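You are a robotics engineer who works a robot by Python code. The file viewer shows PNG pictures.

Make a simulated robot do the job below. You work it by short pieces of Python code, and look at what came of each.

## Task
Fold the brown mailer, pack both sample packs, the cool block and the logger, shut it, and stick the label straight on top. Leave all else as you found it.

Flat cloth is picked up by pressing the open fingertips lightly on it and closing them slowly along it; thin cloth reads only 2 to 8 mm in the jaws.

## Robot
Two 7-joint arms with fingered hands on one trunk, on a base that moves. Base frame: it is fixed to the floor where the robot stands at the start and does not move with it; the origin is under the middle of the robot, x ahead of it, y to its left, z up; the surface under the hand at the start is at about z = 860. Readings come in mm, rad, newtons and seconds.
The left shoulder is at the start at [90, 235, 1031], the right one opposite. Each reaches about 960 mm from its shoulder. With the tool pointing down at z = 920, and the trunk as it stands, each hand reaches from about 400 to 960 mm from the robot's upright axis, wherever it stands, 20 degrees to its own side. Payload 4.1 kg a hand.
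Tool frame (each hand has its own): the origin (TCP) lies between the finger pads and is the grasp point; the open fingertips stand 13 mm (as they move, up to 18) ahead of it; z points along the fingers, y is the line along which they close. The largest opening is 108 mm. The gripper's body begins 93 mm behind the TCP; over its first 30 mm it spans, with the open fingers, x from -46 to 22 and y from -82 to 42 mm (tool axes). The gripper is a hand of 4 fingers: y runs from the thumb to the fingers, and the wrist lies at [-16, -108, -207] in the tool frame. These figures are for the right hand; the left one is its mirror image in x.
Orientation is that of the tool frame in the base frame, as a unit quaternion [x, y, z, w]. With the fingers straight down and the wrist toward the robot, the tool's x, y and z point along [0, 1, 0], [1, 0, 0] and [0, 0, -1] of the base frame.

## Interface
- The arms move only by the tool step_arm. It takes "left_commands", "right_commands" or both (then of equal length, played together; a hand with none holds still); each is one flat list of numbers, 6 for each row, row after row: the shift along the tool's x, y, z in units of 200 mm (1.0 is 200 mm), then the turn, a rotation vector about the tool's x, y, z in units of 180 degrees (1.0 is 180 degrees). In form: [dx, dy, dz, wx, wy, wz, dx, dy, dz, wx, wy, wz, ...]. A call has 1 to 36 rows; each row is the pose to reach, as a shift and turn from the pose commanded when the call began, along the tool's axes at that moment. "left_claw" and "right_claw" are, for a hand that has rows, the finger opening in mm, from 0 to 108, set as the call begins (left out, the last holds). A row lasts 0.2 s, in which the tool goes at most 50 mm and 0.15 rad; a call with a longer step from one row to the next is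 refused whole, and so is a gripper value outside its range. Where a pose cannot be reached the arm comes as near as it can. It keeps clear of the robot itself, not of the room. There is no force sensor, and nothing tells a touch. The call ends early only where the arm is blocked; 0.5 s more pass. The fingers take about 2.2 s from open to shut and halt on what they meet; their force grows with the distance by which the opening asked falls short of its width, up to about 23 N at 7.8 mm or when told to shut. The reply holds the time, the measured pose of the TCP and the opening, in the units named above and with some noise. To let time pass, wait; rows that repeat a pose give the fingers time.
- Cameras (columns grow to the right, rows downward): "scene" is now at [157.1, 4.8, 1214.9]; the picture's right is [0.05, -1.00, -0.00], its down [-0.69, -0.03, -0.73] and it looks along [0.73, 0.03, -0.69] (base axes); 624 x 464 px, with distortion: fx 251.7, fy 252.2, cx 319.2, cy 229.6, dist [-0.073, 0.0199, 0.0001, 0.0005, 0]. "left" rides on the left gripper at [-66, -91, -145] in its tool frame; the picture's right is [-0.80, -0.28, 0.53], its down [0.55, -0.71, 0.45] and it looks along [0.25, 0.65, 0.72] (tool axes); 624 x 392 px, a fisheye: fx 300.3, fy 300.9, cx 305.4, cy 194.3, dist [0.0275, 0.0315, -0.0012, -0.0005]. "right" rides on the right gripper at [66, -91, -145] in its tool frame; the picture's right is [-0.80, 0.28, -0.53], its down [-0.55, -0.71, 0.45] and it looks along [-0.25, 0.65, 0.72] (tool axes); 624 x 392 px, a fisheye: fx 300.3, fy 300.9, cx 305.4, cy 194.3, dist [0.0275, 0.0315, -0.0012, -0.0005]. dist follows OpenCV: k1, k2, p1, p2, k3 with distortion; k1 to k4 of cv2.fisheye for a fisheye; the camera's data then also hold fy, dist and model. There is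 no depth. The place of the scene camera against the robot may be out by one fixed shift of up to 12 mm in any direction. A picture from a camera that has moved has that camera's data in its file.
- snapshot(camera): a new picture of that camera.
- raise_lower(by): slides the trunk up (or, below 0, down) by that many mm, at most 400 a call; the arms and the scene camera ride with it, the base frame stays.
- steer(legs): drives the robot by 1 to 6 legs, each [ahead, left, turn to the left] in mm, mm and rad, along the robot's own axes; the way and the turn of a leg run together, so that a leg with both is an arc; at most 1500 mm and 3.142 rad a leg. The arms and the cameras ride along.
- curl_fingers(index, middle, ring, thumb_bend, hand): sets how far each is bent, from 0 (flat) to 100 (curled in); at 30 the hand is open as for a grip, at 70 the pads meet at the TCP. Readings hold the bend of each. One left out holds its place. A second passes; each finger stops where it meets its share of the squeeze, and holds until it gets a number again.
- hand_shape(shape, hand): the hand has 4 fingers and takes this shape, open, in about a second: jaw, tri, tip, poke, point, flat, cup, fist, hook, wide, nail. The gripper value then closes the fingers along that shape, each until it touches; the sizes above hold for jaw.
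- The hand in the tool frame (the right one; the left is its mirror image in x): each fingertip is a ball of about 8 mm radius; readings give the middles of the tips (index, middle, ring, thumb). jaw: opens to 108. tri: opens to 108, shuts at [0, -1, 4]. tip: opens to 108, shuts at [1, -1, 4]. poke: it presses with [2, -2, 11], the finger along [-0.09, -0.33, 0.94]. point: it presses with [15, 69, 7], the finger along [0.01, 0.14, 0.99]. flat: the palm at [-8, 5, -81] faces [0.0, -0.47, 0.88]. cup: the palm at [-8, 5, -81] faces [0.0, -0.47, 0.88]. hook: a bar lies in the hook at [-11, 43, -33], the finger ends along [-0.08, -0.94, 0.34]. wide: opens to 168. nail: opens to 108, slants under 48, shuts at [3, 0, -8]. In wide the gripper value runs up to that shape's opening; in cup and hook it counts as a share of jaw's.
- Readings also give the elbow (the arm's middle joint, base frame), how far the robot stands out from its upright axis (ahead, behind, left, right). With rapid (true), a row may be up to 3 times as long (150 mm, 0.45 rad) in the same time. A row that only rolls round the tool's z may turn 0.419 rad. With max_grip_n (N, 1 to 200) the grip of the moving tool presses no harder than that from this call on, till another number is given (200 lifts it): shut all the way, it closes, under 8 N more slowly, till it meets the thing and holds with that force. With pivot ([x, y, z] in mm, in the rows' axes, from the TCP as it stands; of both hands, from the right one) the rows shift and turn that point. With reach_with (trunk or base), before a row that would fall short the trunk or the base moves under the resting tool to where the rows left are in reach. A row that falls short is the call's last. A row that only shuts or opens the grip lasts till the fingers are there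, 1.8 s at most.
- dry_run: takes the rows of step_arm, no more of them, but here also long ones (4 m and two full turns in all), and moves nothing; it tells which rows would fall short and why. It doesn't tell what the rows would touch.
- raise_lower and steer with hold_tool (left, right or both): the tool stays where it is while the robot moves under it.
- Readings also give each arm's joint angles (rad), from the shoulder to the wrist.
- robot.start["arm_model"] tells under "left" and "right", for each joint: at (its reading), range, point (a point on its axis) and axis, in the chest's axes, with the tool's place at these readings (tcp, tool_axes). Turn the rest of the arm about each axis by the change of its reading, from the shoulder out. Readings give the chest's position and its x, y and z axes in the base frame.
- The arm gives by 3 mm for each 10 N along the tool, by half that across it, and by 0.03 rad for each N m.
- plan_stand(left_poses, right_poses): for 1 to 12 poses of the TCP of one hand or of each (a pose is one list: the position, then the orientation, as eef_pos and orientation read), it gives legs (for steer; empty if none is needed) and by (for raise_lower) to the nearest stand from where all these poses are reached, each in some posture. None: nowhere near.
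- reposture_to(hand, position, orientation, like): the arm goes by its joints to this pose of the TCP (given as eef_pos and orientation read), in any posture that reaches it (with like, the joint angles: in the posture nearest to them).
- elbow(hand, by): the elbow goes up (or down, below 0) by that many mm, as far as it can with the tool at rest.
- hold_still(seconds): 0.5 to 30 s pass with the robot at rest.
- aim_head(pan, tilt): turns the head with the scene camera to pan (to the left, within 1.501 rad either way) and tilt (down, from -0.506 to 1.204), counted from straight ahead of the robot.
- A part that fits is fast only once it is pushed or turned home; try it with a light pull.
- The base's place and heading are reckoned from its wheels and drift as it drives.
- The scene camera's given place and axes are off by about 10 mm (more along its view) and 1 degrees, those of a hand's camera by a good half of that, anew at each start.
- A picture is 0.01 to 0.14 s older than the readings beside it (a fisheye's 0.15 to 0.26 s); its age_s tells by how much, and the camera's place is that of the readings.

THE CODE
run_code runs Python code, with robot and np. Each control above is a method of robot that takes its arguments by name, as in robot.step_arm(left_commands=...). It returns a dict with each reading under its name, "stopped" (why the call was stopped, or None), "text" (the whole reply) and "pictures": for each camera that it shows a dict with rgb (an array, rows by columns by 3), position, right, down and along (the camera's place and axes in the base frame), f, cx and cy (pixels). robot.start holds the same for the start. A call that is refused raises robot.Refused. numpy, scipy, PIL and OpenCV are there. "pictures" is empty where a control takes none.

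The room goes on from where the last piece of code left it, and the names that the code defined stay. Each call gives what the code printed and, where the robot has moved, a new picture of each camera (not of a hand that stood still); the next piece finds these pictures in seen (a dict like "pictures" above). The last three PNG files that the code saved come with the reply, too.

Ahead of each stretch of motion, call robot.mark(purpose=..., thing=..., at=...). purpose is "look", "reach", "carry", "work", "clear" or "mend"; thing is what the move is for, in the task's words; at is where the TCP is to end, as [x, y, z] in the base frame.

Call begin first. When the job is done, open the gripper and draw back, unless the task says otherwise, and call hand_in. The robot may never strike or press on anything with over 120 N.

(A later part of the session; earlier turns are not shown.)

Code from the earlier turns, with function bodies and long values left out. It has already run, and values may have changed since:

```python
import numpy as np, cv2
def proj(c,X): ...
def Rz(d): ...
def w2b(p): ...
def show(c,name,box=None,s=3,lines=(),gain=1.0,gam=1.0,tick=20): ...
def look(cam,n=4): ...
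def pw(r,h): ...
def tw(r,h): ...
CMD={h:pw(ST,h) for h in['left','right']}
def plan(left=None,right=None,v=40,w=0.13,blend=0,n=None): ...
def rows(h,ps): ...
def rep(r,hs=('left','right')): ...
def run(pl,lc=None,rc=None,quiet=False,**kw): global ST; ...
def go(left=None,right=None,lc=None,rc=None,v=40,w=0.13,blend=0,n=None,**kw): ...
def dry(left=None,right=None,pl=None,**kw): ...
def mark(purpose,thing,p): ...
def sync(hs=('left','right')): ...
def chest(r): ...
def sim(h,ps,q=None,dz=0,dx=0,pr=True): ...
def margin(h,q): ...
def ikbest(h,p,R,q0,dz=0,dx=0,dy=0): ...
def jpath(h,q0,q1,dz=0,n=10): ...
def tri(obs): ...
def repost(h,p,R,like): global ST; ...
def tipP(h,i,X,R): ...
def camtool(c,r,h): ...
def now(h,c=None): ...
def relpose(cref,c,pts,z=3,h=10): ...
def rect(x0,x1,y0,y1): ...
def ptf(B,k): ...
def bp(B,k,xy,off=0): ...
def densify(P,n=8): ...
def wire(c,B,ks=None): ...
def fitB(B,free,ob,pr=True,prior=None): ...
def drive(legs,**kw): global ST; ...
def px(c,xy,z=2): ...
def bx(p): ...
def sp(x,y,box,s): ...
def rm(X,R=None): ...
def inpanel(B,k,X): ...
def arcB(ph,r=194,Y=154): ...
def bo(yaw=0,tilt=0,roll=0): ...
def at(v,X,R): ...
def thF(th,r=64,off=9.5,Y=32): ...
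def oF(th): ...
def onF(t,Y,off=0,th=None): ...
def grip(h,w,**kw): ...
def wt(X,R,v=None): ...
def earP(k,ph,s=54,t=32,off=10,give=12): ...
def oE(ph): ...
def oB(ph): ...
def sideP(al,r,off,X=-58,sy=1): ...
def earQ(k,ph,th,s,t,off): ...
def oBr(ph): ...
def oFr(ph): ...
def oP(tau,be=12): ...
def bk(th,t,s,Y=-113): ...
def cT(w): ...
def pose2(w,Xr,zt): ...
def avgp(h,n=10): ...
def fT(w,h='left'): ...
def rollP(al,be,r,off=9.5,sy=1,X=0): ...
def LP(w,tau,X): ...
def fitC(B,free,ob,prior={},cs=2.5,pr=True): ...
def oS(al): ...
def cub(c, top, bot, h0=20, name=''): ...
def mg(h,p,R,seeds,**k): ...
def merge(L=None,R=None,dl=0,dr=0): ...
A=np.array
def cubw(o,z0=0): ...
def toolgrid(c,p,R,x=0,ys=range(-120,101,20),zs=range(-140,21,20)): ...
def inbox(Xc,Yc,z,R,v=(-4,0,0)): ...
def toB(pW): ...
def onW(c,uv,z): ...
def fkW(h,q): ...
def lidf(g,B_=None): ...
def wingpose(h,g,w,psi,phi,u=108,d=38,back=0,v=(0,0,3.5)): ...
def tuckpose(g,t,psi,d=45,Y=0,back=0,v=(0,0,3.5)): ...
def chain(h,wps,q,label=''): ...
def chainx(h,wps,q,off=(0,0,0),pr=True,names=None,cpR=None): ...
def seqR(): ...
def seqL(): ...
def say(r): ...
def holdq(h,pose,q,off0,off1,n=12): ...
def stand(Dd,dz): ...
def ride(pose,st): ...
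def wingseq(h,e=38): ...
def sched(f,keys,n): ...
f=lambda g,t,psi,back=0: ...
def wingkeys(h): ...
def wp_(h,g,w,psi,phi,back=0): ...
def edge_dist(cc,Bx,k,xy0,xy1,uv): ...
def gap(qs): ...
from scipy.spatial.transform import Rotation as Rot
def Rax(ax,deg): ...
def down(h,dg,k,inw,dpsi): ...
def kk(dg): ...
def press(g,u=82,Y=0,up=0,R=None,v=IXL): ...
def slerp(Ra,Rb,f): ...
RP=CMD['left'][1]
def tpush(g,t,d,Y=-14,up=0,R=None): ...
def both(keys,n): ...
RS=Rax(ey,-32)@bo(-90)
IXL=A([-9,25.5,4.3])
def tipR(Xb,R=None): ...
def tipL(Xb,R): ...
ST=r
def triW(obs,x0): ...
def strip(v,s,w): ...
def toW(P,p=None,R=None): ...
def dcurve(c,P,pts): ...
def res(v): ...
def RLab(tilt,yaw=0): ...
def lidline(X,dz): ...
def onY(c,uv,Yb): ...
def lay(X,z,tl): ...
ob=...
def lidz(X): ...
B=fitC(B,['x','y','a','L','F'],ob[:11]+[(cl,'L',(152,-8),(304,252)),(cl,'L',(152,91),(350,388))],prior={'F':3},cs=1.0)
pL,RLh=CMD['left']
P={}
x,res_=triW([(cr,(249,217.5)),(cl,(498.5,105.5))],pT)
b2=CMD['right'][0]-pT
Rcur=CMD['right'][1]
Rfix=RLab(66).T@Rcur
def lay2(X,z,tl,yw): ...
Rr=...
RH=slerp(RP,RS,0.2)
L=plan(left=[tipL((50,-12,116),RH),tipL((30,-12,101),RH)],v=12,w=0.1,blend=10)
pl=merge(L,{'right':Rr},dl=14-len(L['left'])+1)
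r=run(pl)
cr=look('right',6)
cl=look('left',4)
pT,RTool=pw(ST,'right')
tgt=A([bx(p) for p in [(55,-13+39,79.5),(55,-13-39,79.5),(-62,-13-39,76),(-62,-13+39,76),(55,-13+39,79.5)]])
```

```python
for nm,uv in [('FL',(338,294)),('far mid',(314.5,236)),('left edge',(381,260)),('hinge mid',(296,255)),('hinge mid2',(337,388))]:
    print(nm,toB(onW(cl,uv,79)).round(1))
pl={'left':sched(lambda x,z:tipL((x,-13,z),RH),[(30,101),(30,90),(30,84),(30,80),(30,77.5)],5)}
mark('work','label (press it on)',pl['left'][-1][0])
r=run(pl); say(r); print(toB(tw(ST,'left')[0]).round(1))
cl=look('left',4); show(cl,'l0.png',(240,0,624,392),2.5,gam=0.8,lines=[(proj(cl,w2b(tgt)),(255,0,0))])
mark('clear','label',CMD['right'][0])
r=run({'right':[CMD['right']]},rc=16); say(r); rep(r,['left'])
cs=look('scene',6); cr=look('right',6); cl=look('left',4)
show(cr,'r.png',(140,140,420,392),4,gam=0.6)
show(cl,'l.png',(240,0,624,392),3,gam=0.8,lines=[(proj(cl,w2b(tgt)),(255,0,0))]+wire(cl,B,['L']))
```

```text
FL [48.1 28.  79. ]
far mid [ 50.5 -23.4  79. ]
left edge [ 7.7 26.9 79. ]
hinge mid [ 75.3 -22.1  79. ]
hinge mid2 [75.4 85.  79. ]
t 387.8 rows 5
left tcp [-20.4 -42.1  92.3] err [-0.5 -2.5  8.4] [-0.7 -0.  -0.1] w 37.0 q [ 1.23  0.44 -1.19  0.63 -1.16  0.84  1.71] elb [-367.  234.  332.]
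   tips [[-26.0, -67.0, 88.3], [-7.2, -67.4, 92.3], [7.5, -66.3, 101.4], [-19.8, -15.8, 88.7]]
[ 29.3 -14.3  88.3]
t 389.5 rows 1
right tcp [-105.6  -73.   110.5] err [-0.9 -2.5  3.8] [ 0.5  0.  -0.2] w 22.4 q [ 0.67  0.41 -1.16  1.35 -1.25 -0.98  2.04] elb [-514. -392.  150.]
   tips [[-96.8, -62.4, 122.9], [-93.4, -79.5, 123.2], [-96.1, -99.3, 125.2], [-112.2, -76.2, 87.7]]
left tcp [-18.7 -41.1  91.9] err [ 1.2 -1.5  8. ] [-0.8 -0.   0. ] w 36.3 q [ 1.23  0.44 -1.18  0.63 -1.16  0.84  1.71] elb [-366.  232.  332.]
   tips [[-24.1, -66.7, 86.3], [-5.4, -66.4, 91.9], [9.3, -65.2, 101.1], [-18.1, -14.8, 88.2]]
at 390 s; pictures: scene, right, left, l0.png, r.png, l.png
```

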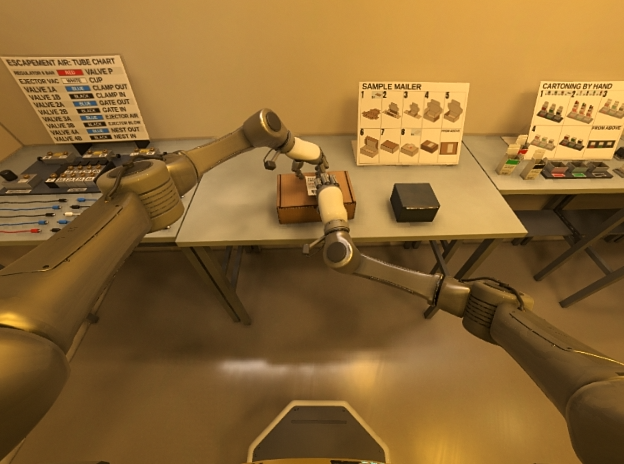

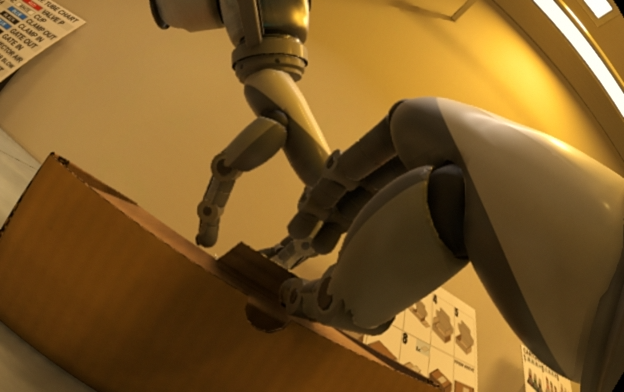

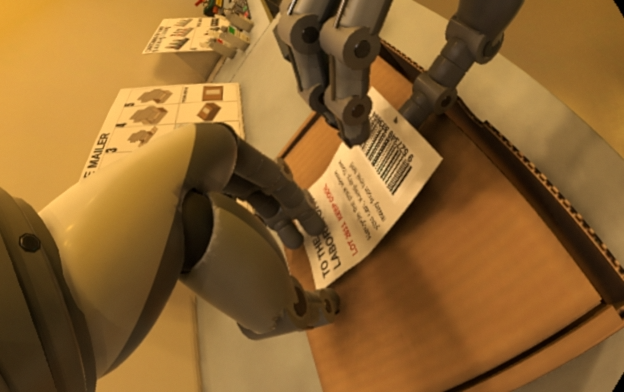

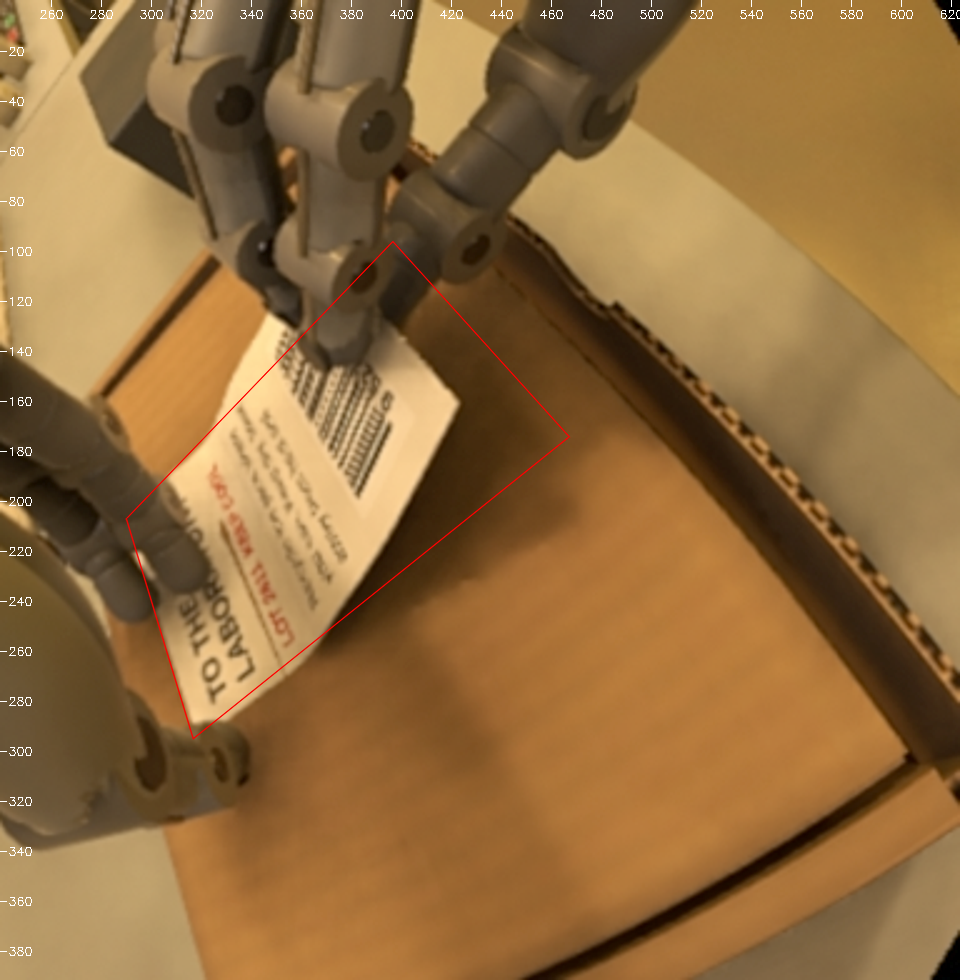

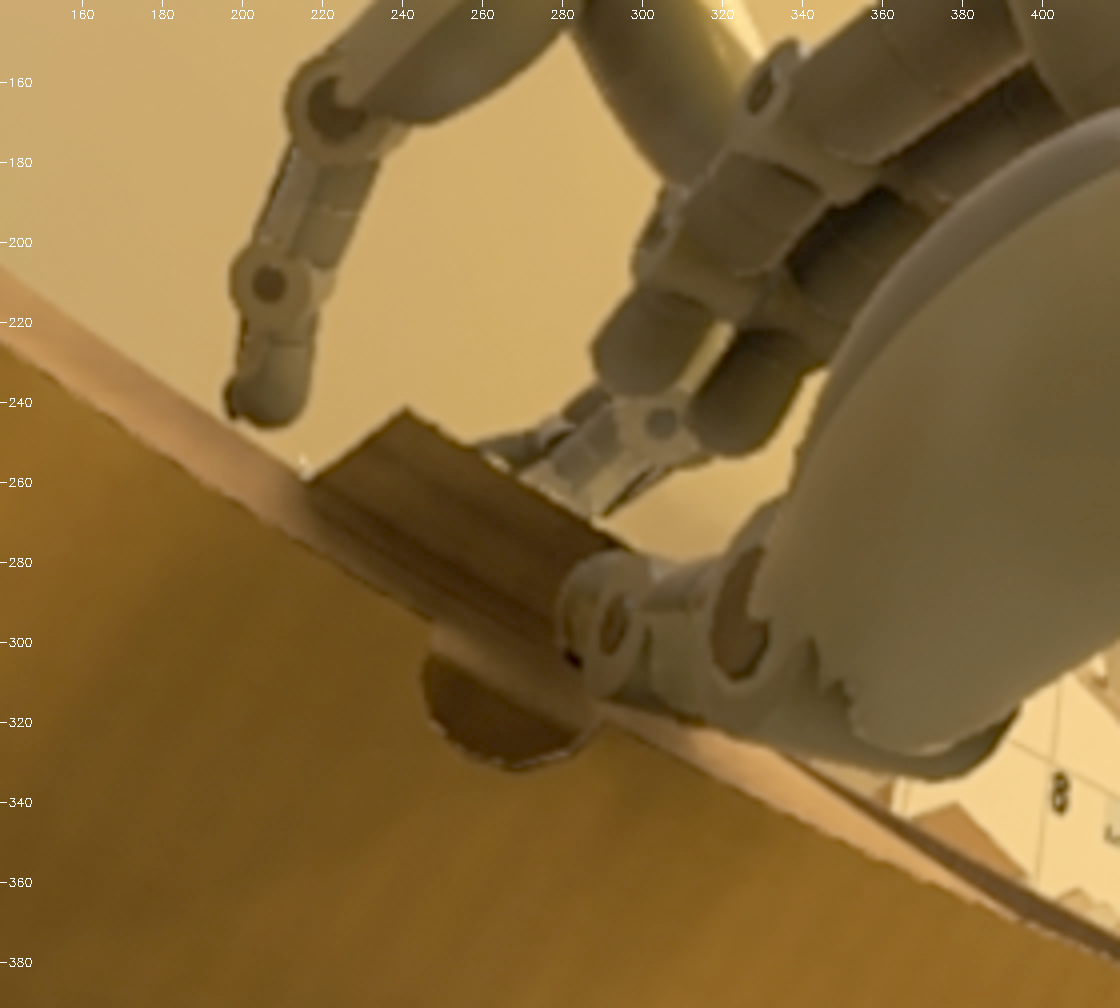

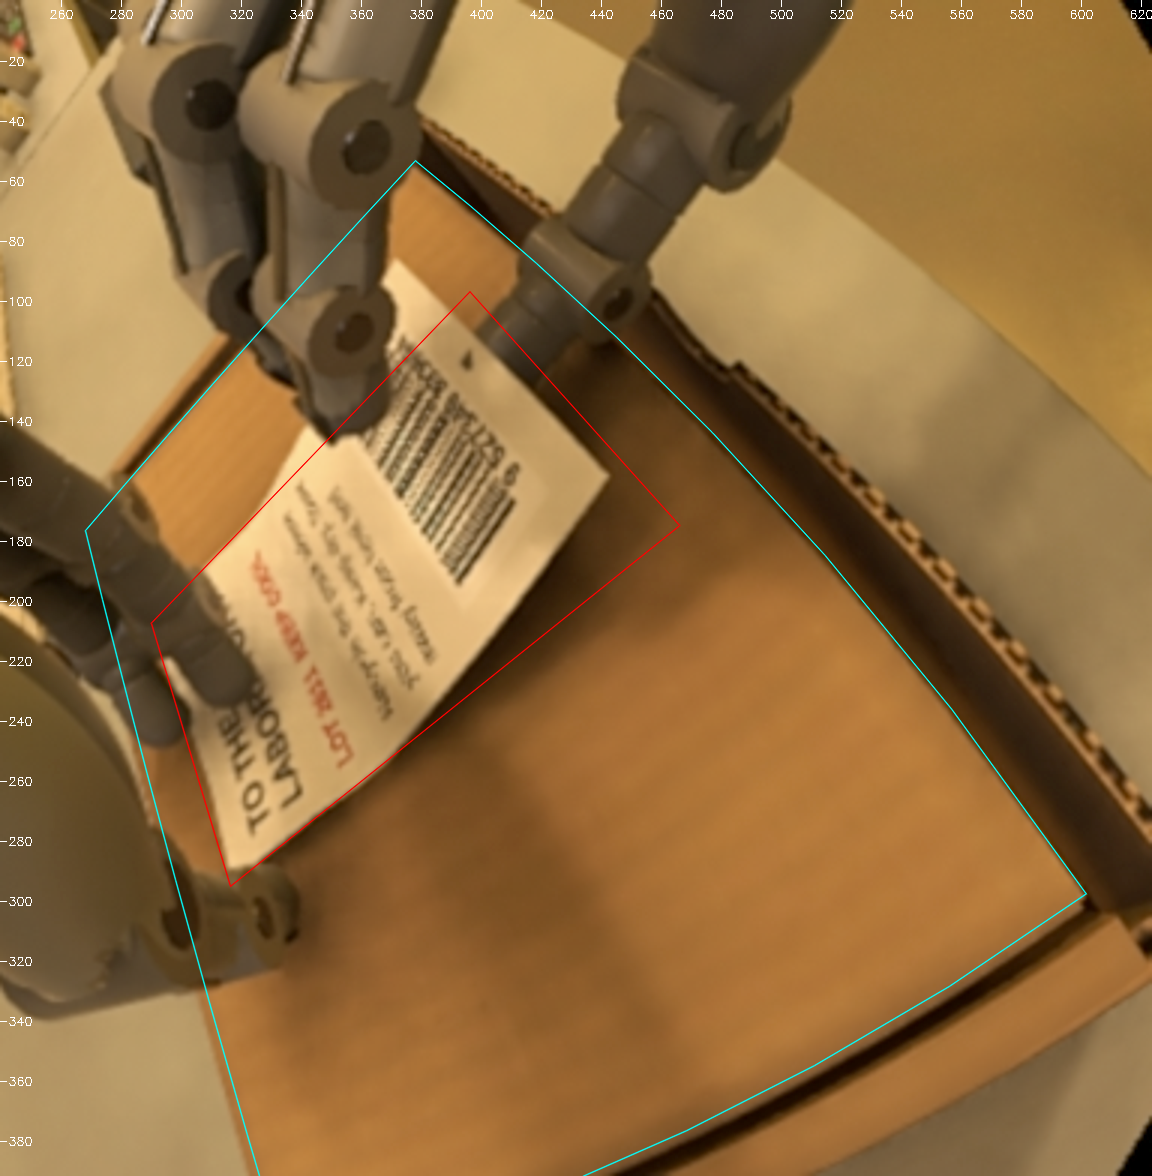

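```python
p0,R0=CMD['right']; D=Rz(B['a'])
keys=[(-2,1),(-5,2),(-9,3),(-14,3)]
pl={'right':[(p0+D@A([x,0,z]),R0) for x,z in keys]}
mark('clear','label',pl['right'][-1][0])
r=run(pl); say(r); rep(r,['left'])
cs=look('scene',6); cr=look('right',6); cl=look('left',4)
show(cr,'r.png',(140,140,420,392),4,gam=0.6)
show(cl,'l.png',(240,0,624,392),3,gam=0.8,lines=[(proj(cl,w2b(tgt)),(255,0,0))]+wire(cl,B,['L']))
```

```text
t 391.1 rows 4
right tcp [-116.1  -72.8  111.3] err [ 2.6 -1.5  1.6] [ 0.5 -0.1 -0.1] w 17.4 q [ 0.65  0.42 -1.16  1.39 -1.25 -1.    2.01] elb [-522. -395.  144.]
   tips [[-107.3, -62.2, 123.7], [-103.9, -79.3, 124.0], [-106.5, -99.0, 126.0], [-122.4, -75.0, 90.7]]
left tcp [-20.1 -40.4  92. ] err [-0.2 -0.8  8.1] [-0.9  0.1 -0.2] w 35.9 q [ 1.23  0.44 -1.18  0.64 -1.16  0.85  1.71] elb [-368.  232.  331.]
   tips [[-25.4, -68.0, 85.5], [-6.9, -65.8, 92.0], [7.8, -64.7, 101.1], [-19.4, -14.1, 88.3]]
at 392 s; pictures: scene, right, r.png, l.png
```

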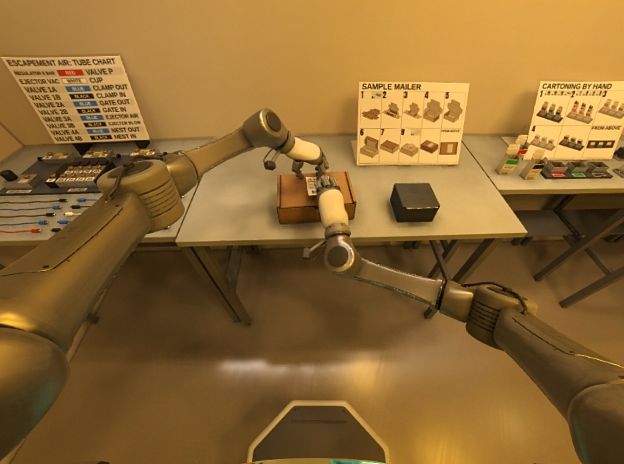

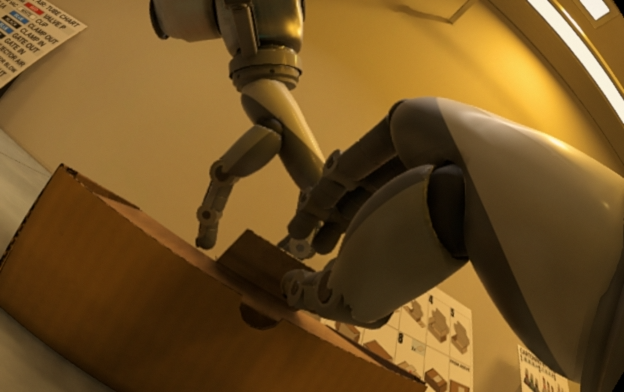

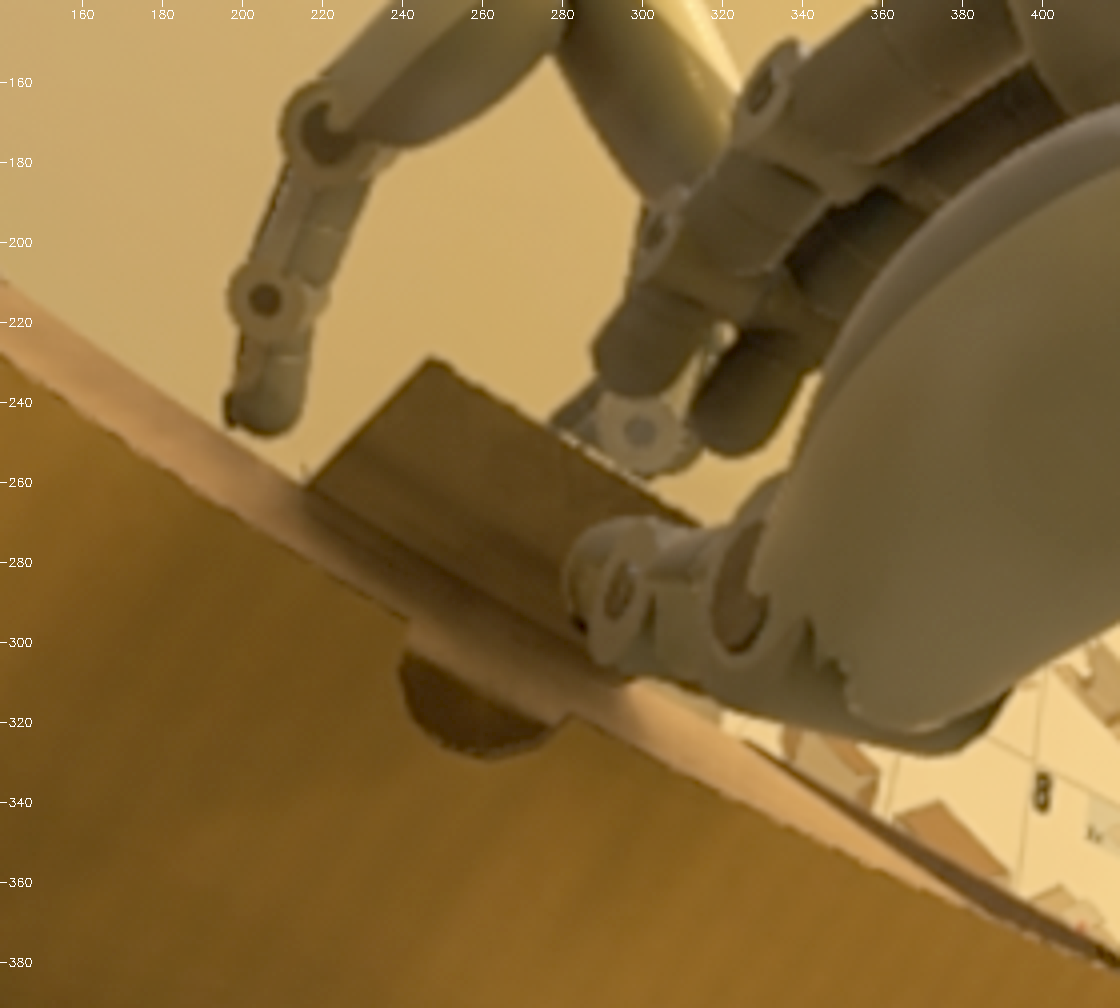

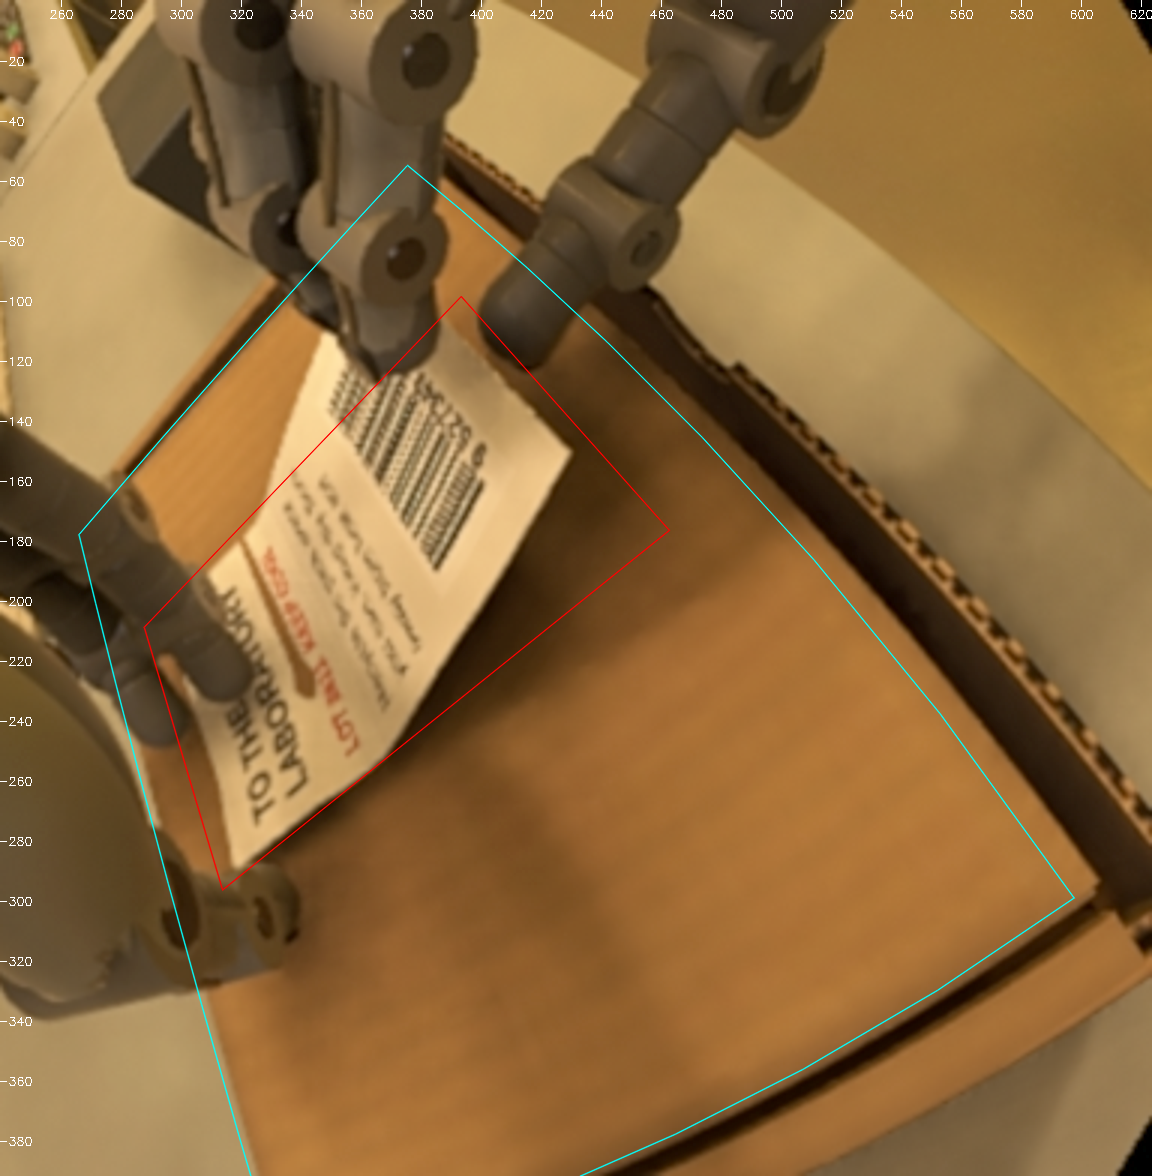

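```python
Rs=bo(0.6,60)
bR=A([-1.5,1,-2.5])
R=plan(right=[(bx((-106,-16,111))+bR,slerp(CMD['right'][1],Rs,0.4)),(bx((-119,-18,80))+bR,Rs),(bx((-114,-20,53))+bR,Rs)],v=24,w=0.1,blend=15)
L={'left':sched(lambda x,z:tipL((x,-13,z),RH),[(30,77.5),(30,83),(30,88),(28,98),(20,108),(8,110)],6)}
pl=merge(L,R,dl=1)
mark('reach','mailer (steady it) and label',pl['right'][-1][0])
r=run(pl); say(r)
cs=look('scene',6); cr=look('right',6); cl=look('left',4)
show(cr,'r.png',None,2,gam=0.6)
show(cl,'l.png',(240,0,624,392),3,gam=0.8,lines=[(proj(cl,w2b(tgt)),(255,0,0))]+wire(cl,B,['L']))
show(cs,'s.png',(268,150,362,228),11,gam=0.8,lines=[(proj(cs,w2b(tgt)),(255,0,0))])
```

```text
t 393.6 rows 7
left tcp [-41.2 -40.4 115.8] err [ 0.7  0.4 -0.6] [ 0.1  0.  -0.2] w 36.8 q [ 1.25  0.54 -1.23  0.84 -1.23  0.82  1.88] elb [-366.  266.  349.]
   tips [[-45.7, -65.6, 109.2], [-28.0, -65.8, 115.4], [-13.3, -64.8, 124.5], [-40.5, -14.0, 112.6]]
right tcp [-170.4  -79.8   52.5] err [-0.2  0.   2. ] [ 0.4 -0.2 -0.2] w 17.7 q [ 0.52  0.41 -1.18  1.46 -1.23 -1.06  1.96] elb [-564. -398.  112.]
   tips [[-159.8, -70.1, 64.3], [-157.2, -87.4, 63.7], [-160.7, -107.1, 65.3], [-175.4, -80.3, 37.0]]
at 394 s; pictures: scene, right, left, r.png, l.png, s.png
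```

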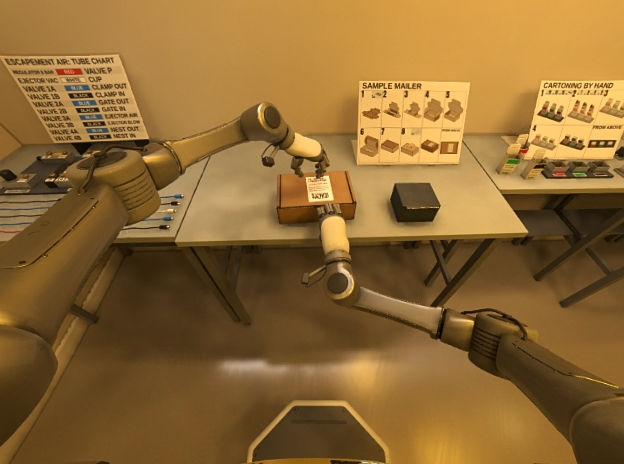

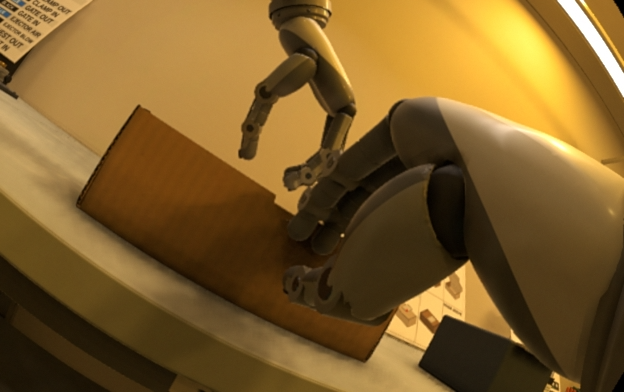

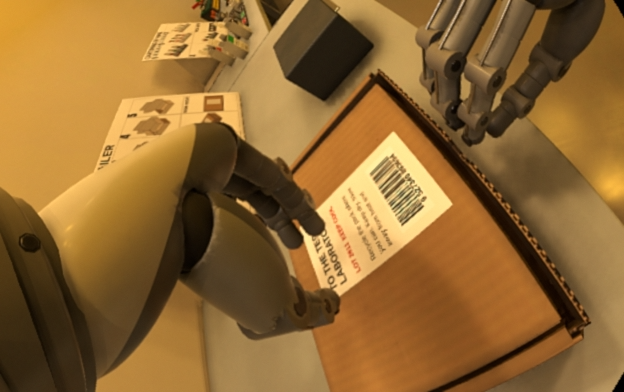

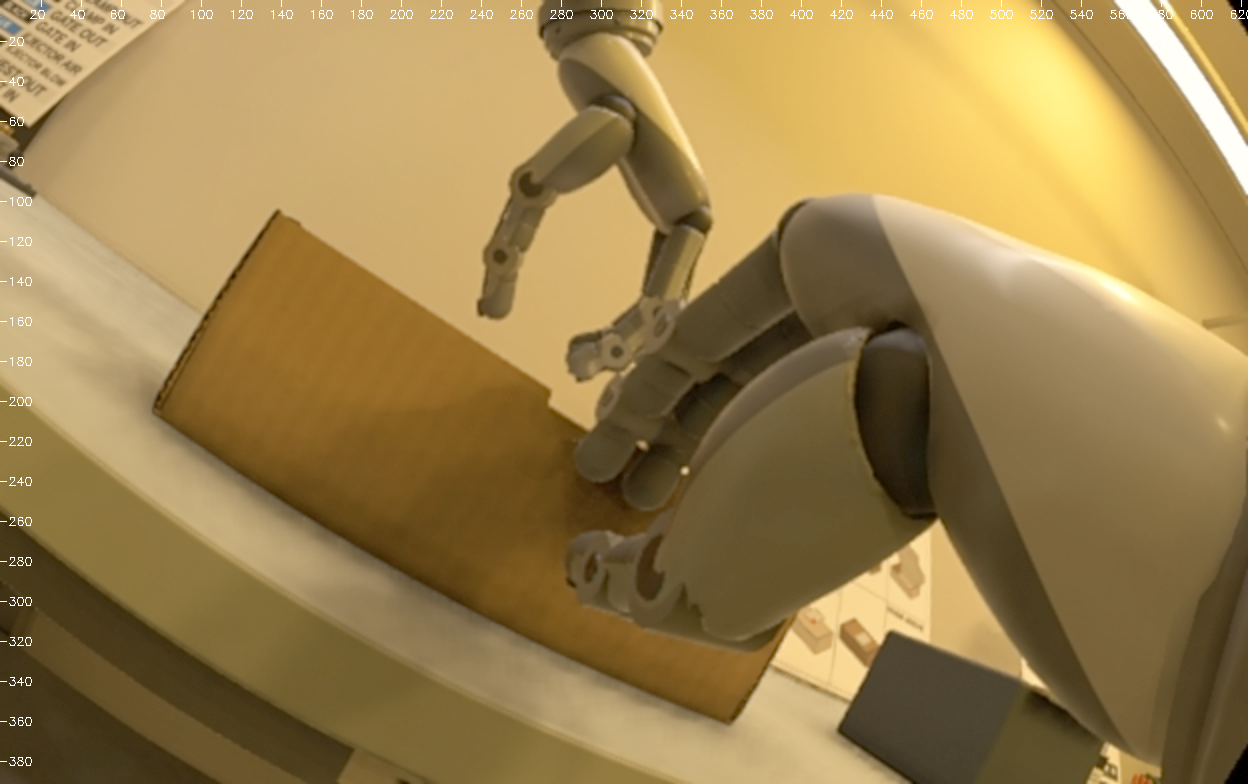

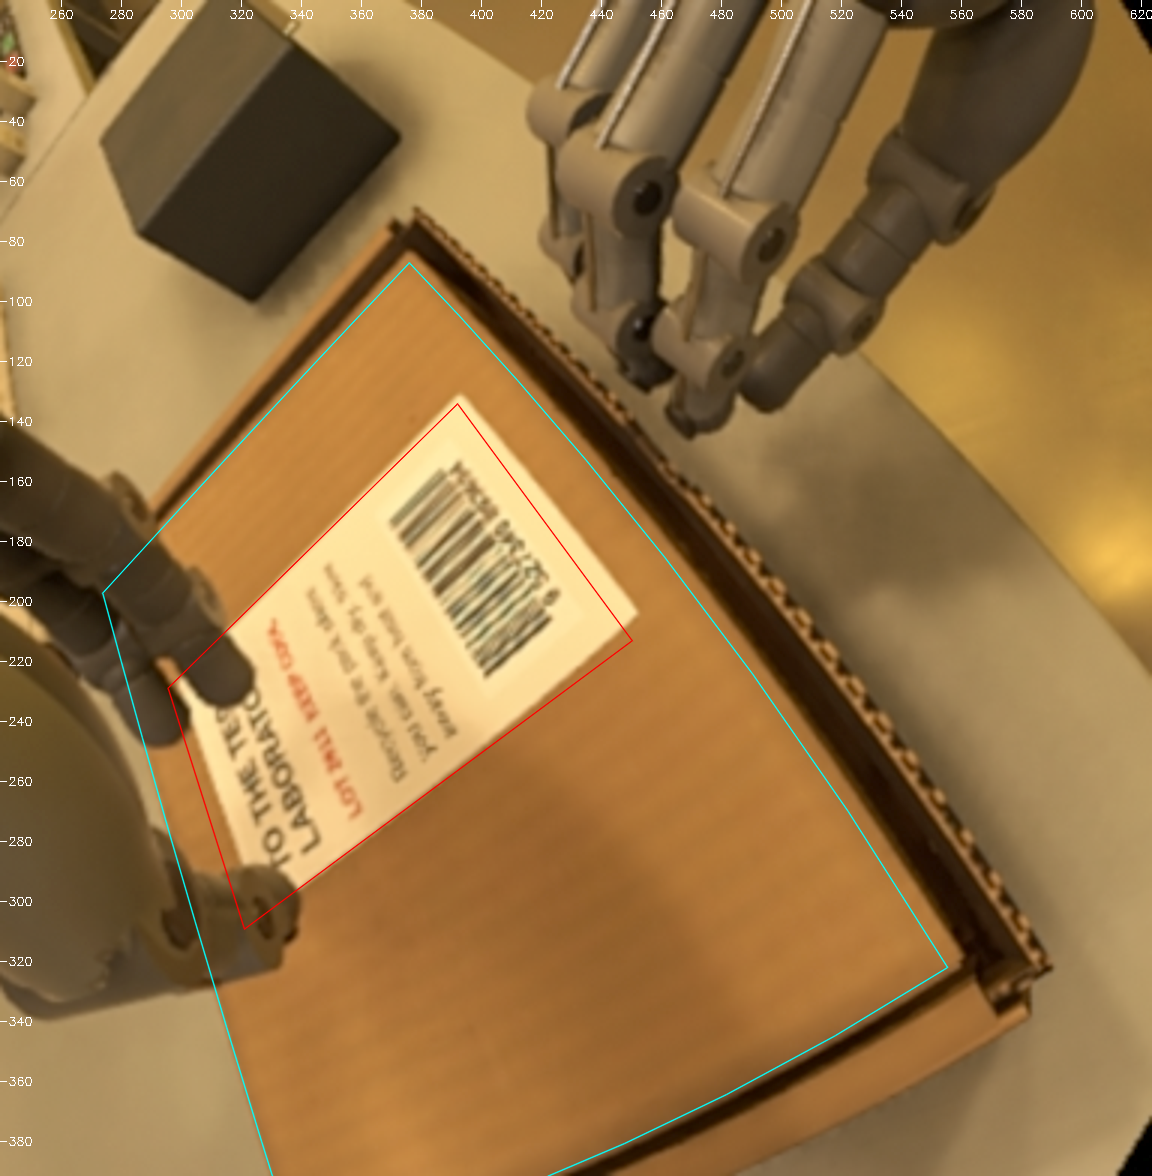

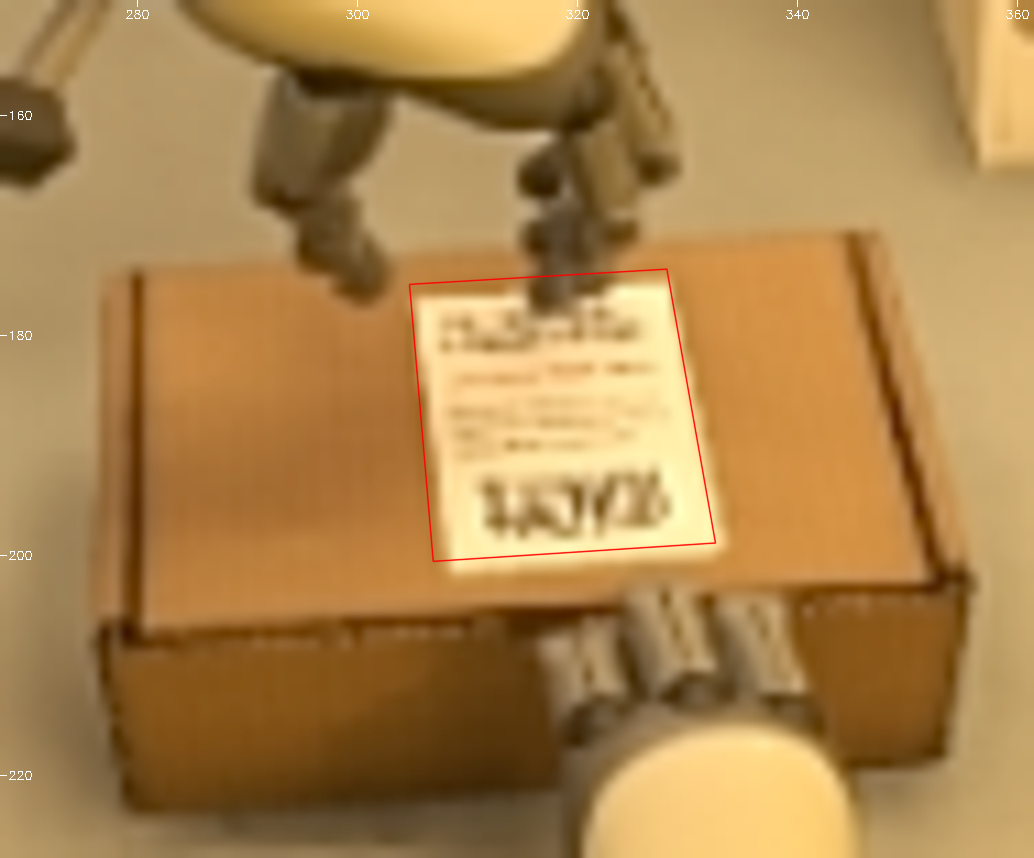

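```python
ob=[(cs,'L',(303,107),(280.3,207.2)),(cs,'L',(303,-107),(351.6,202.4)),(cs,'L',(154,107),(280.6,174.2)),(cs,'L',(154,-107),(344.2,170.8)),(cs,'base',(-79,119),(279.2,223.3)),(cs,'base',(-79,-119),(353.3,218.5)),(cs,'F',(-152.5,114.7),(277.8,208.5)),(cs,'F',(-152.5,-114.7),(354.5,203)),
    (cl,'L',(303,107),(560,321)),(cl,'L',(303,-107),(376,86)),(cl,'F',(-152.5,114.7),(586,323)),(cl,'F',(-152.5,-114.7),(378,70)),(cl,'L',(152,80),(318,360))]
B=fitC(B,['x','y','a','L','F','B'],ob,prior={'F':3,'B':2},cs=1.0)
gam_=180-B['B']-B['L'];print('gamma',gam_)
def onLid(c,uv):
    p=toB(onW(c,uv,78))
    for i in range(4): p=toB(onW(c,uv,lidz(p[0])))
    return p
Q={}
for nm,c,uv in [('NR',cl,(393.5,131)),('NL',cl,(452,204)),('Ledge',cl,(338,296)),('Redge',cl,(317,208)),('far a',cl,(303,238)),('far b',cl,(320,287)),('lid left a',cl,(436,391)),('lid left b',cl,(558,324)),('lid FR',cl,(376,86)),
                ('sFL',cs,(305.2,176.3)),('sFR',cs,(328.5,175.2)),('sNR',cs,(333.7,199.6)),('sNL',cs,(308.3,201.8))]:
    Q[nm]=onLid(c,uv); print(nm,Q[nm].round(1))
ang=lambda a,b:round(float(np.degrees(np.arctan2(a[1]-b[1],a[0]-b[0]))),1)
print('left edge',ang(Q['Ledge'],Q['NL']),'right edge',ang(Q['Redge'],Q['NR']),'lid left',ang(Q['lid left a'],Q['lid left b']),'near edge',ang(Q['NL'],Q['NR'])-90,'lid front',ang(Q['lid left b'],Q['lid FR'])-90,'scene',ang(Q['sFL'],Q['sNL']),ang(Q['sFR'],Q['sNR']))
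print([toB(t).round(1) for t in tw(ST,'right')])
show(cl,'l.png',(350,50,624,350),4,gam=0.7,lines=wire(cl,B,['L','F']))
```

```text
{'x': -57.4, 'y': -55.0, 'a': 3.1, 'L': 88.9, 'F': 82.0, 'B': 93.7} z 1.8 cam [('scene', array([-0.1,  0.4,  0. ])), ('left', array([ 0.1, -0.4, -1.5]))] res [ 0.  -0.2 -0.1  0.  -0.  -0.1 -0.2 -0.4 -0.   0.1 -0.2 -0.1 -0.3  0.2  0.3  0.7 -2.5 -0.2  0.8 -0.7 -0.2 -0.  -0.2 -0.4  7.8 25. ]
gamma -2.5474611906141718
NR [-62.4 -54.5  74.2]
NL [-64.3  21.7  74.1]
Ledge [37.4 25.3 78.6]
Redge [ 27.1 -51.9  78.1]
far a [ 51.6 -37.7  79.2]
far b [50.6 10.4 79.2]
lid left a [ -3.4 110.1  76.8]
lid left b [-76.2 108.8  73.5]
lid FR [ -75.9 -106.9   73.6]
sFL [51.6 25.3 79.2]
sFR [ 50.3 -52.   79.2]
sNR [-62.1 -55.1  74.2]
sNL [-64.5  22.4  74.1]
left edge 2.0 right edge 1.7 lid left 1.1 near edge 1.4000000000000057 lid front 0.09999999999999432 scene 1.4 1.6
[array([-103.1,   -9.5,   64.3]), array([-101.5,  -26.9,   63.7]), array([-106. ,  -46.4,   65.3]), array([-119.2,  -18.8,   37. ])]
at 394 s; pictures: l.png
```

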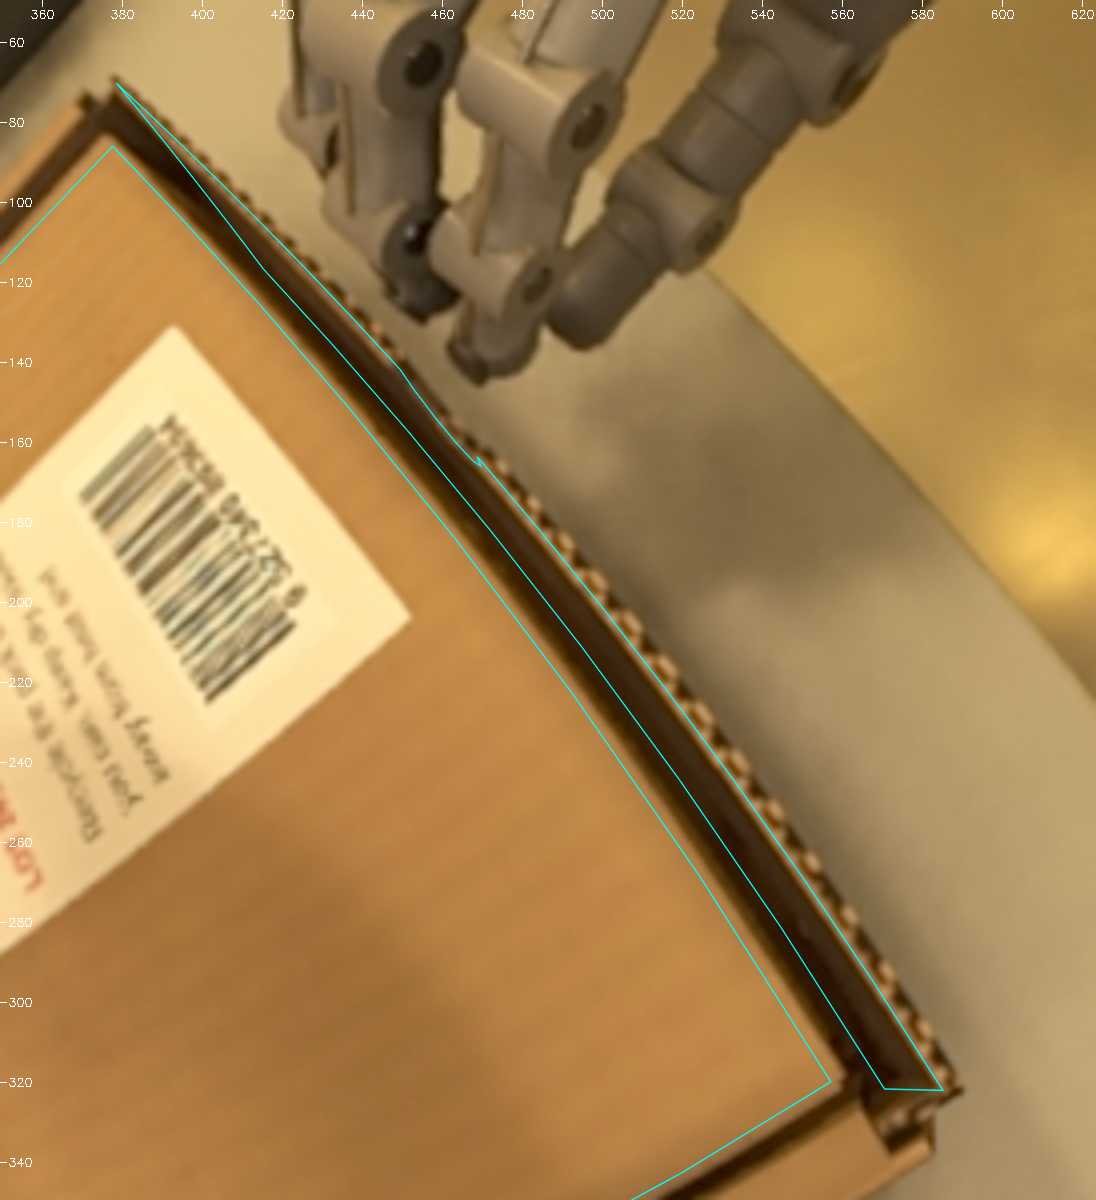

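```python
ex=Rz(B['a'])@A([1.,0,0])
RW=Rot.from_rotvec(np.radians(-3.6)*ex).as_matrix()@RH
THL=A([1.6,-26.3,3.5])
print('thumb rel index',(Rz(-B['a'])@RW@(THL-IXL)).round(1))
zc=lambda X:86.5+0.044*(X-30)
def dab(X,up,Y=-39.5): return tipL((X,Y,zc(X)+up),RW)
rowsL=plan(left=[dab(-46,10)],v=22,w=0.1)['left']+[dab(-46,2),dab(-46,-3),dab(-46,-4.5),dab(-46,-4.5),dab(-45,3),dab(-36,10),dab(-17,10),dab(-8,3),dab(-7,-3),dab(-7,-4.5),dab(-7,-4.5),dab(-6,3),dab(6,10),dab(30,10),dab(41,3),dab(42,-3),dab(42,-4.5),dab(42,-4.5)]
p0,R0=CMD['right']
R={'right':[(p0+ex*d,R0) for d in (2,4,5.5)]}
pl=merge({'left':rowsL},R)
mark('work','label (press it on)',rowsL[-1][0])
r=run(pl); say(r); print([toB(t).round(1) for t in tw(ST,'left')])
cs=look('scene',6); cl=look('left',4)
labq=A([bx(p) for p in [(51.3,25.3,79.2),(51,-52,79.2),(-62.3,-54.8,74.2),(-64.4,22,74.1),(51.3,25.3,79.2)]])
show(cl,'l.png',(240,0,624,392),3,gam=0.8,lines=[(proj(cl,w2b(labq)),(255,0,0))]+wire(cl,B,['L']))
show(cs,'s.png',(268,150,362,228),11,gam=0.8,lines=[(proj(cs,w2b(labq)),(255,0,0))]+wire(cs,B,['L']))
```

```text
thumb rel index [ 8.8 52.1 -0.2]
t 398.3 rows 21
left tcp [ -8.1 -69.   93. ] err [-0.2 -3.3  5.7] [ 0.2 -0.1  0.1] w 36.9 q [ 1.25  0.34 -1.15  0.48 -1.11  0.85  1.62] elb [-364.  197.  327.]
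   tips [[-12.5, -94.6, 88.0], [5.2, -94.2, 94.2], [19.8, -92.6, 103.4], [-7.5, -42.9, 88.1]]
right tcp [-163.1  -81.8   51.9] err [ 1.6 -2.2  1.4] [ 0.4 -0.2 -0.2] w 17.5 q [ 0.54  0.41 -1.19  1.44 -1.22 -1.07  1.98] elb [-561. -398.  117.]
   tips [[-152.5, -72.1, 63.7], [-150.0, -89.3, 63.1], [-153.4, -109.0, 64.7], [-168.1, -82.2, 36.4]]
[array([ 42.7, -41.9,  88. ]), array([ 60.4, -42.6,  94.2]), array([ 75. , -41.8, 103.4]), array([50.5,  9.4, 88.1])]
at 398 s; pictures: scene, right, left, l.png, s.png
```

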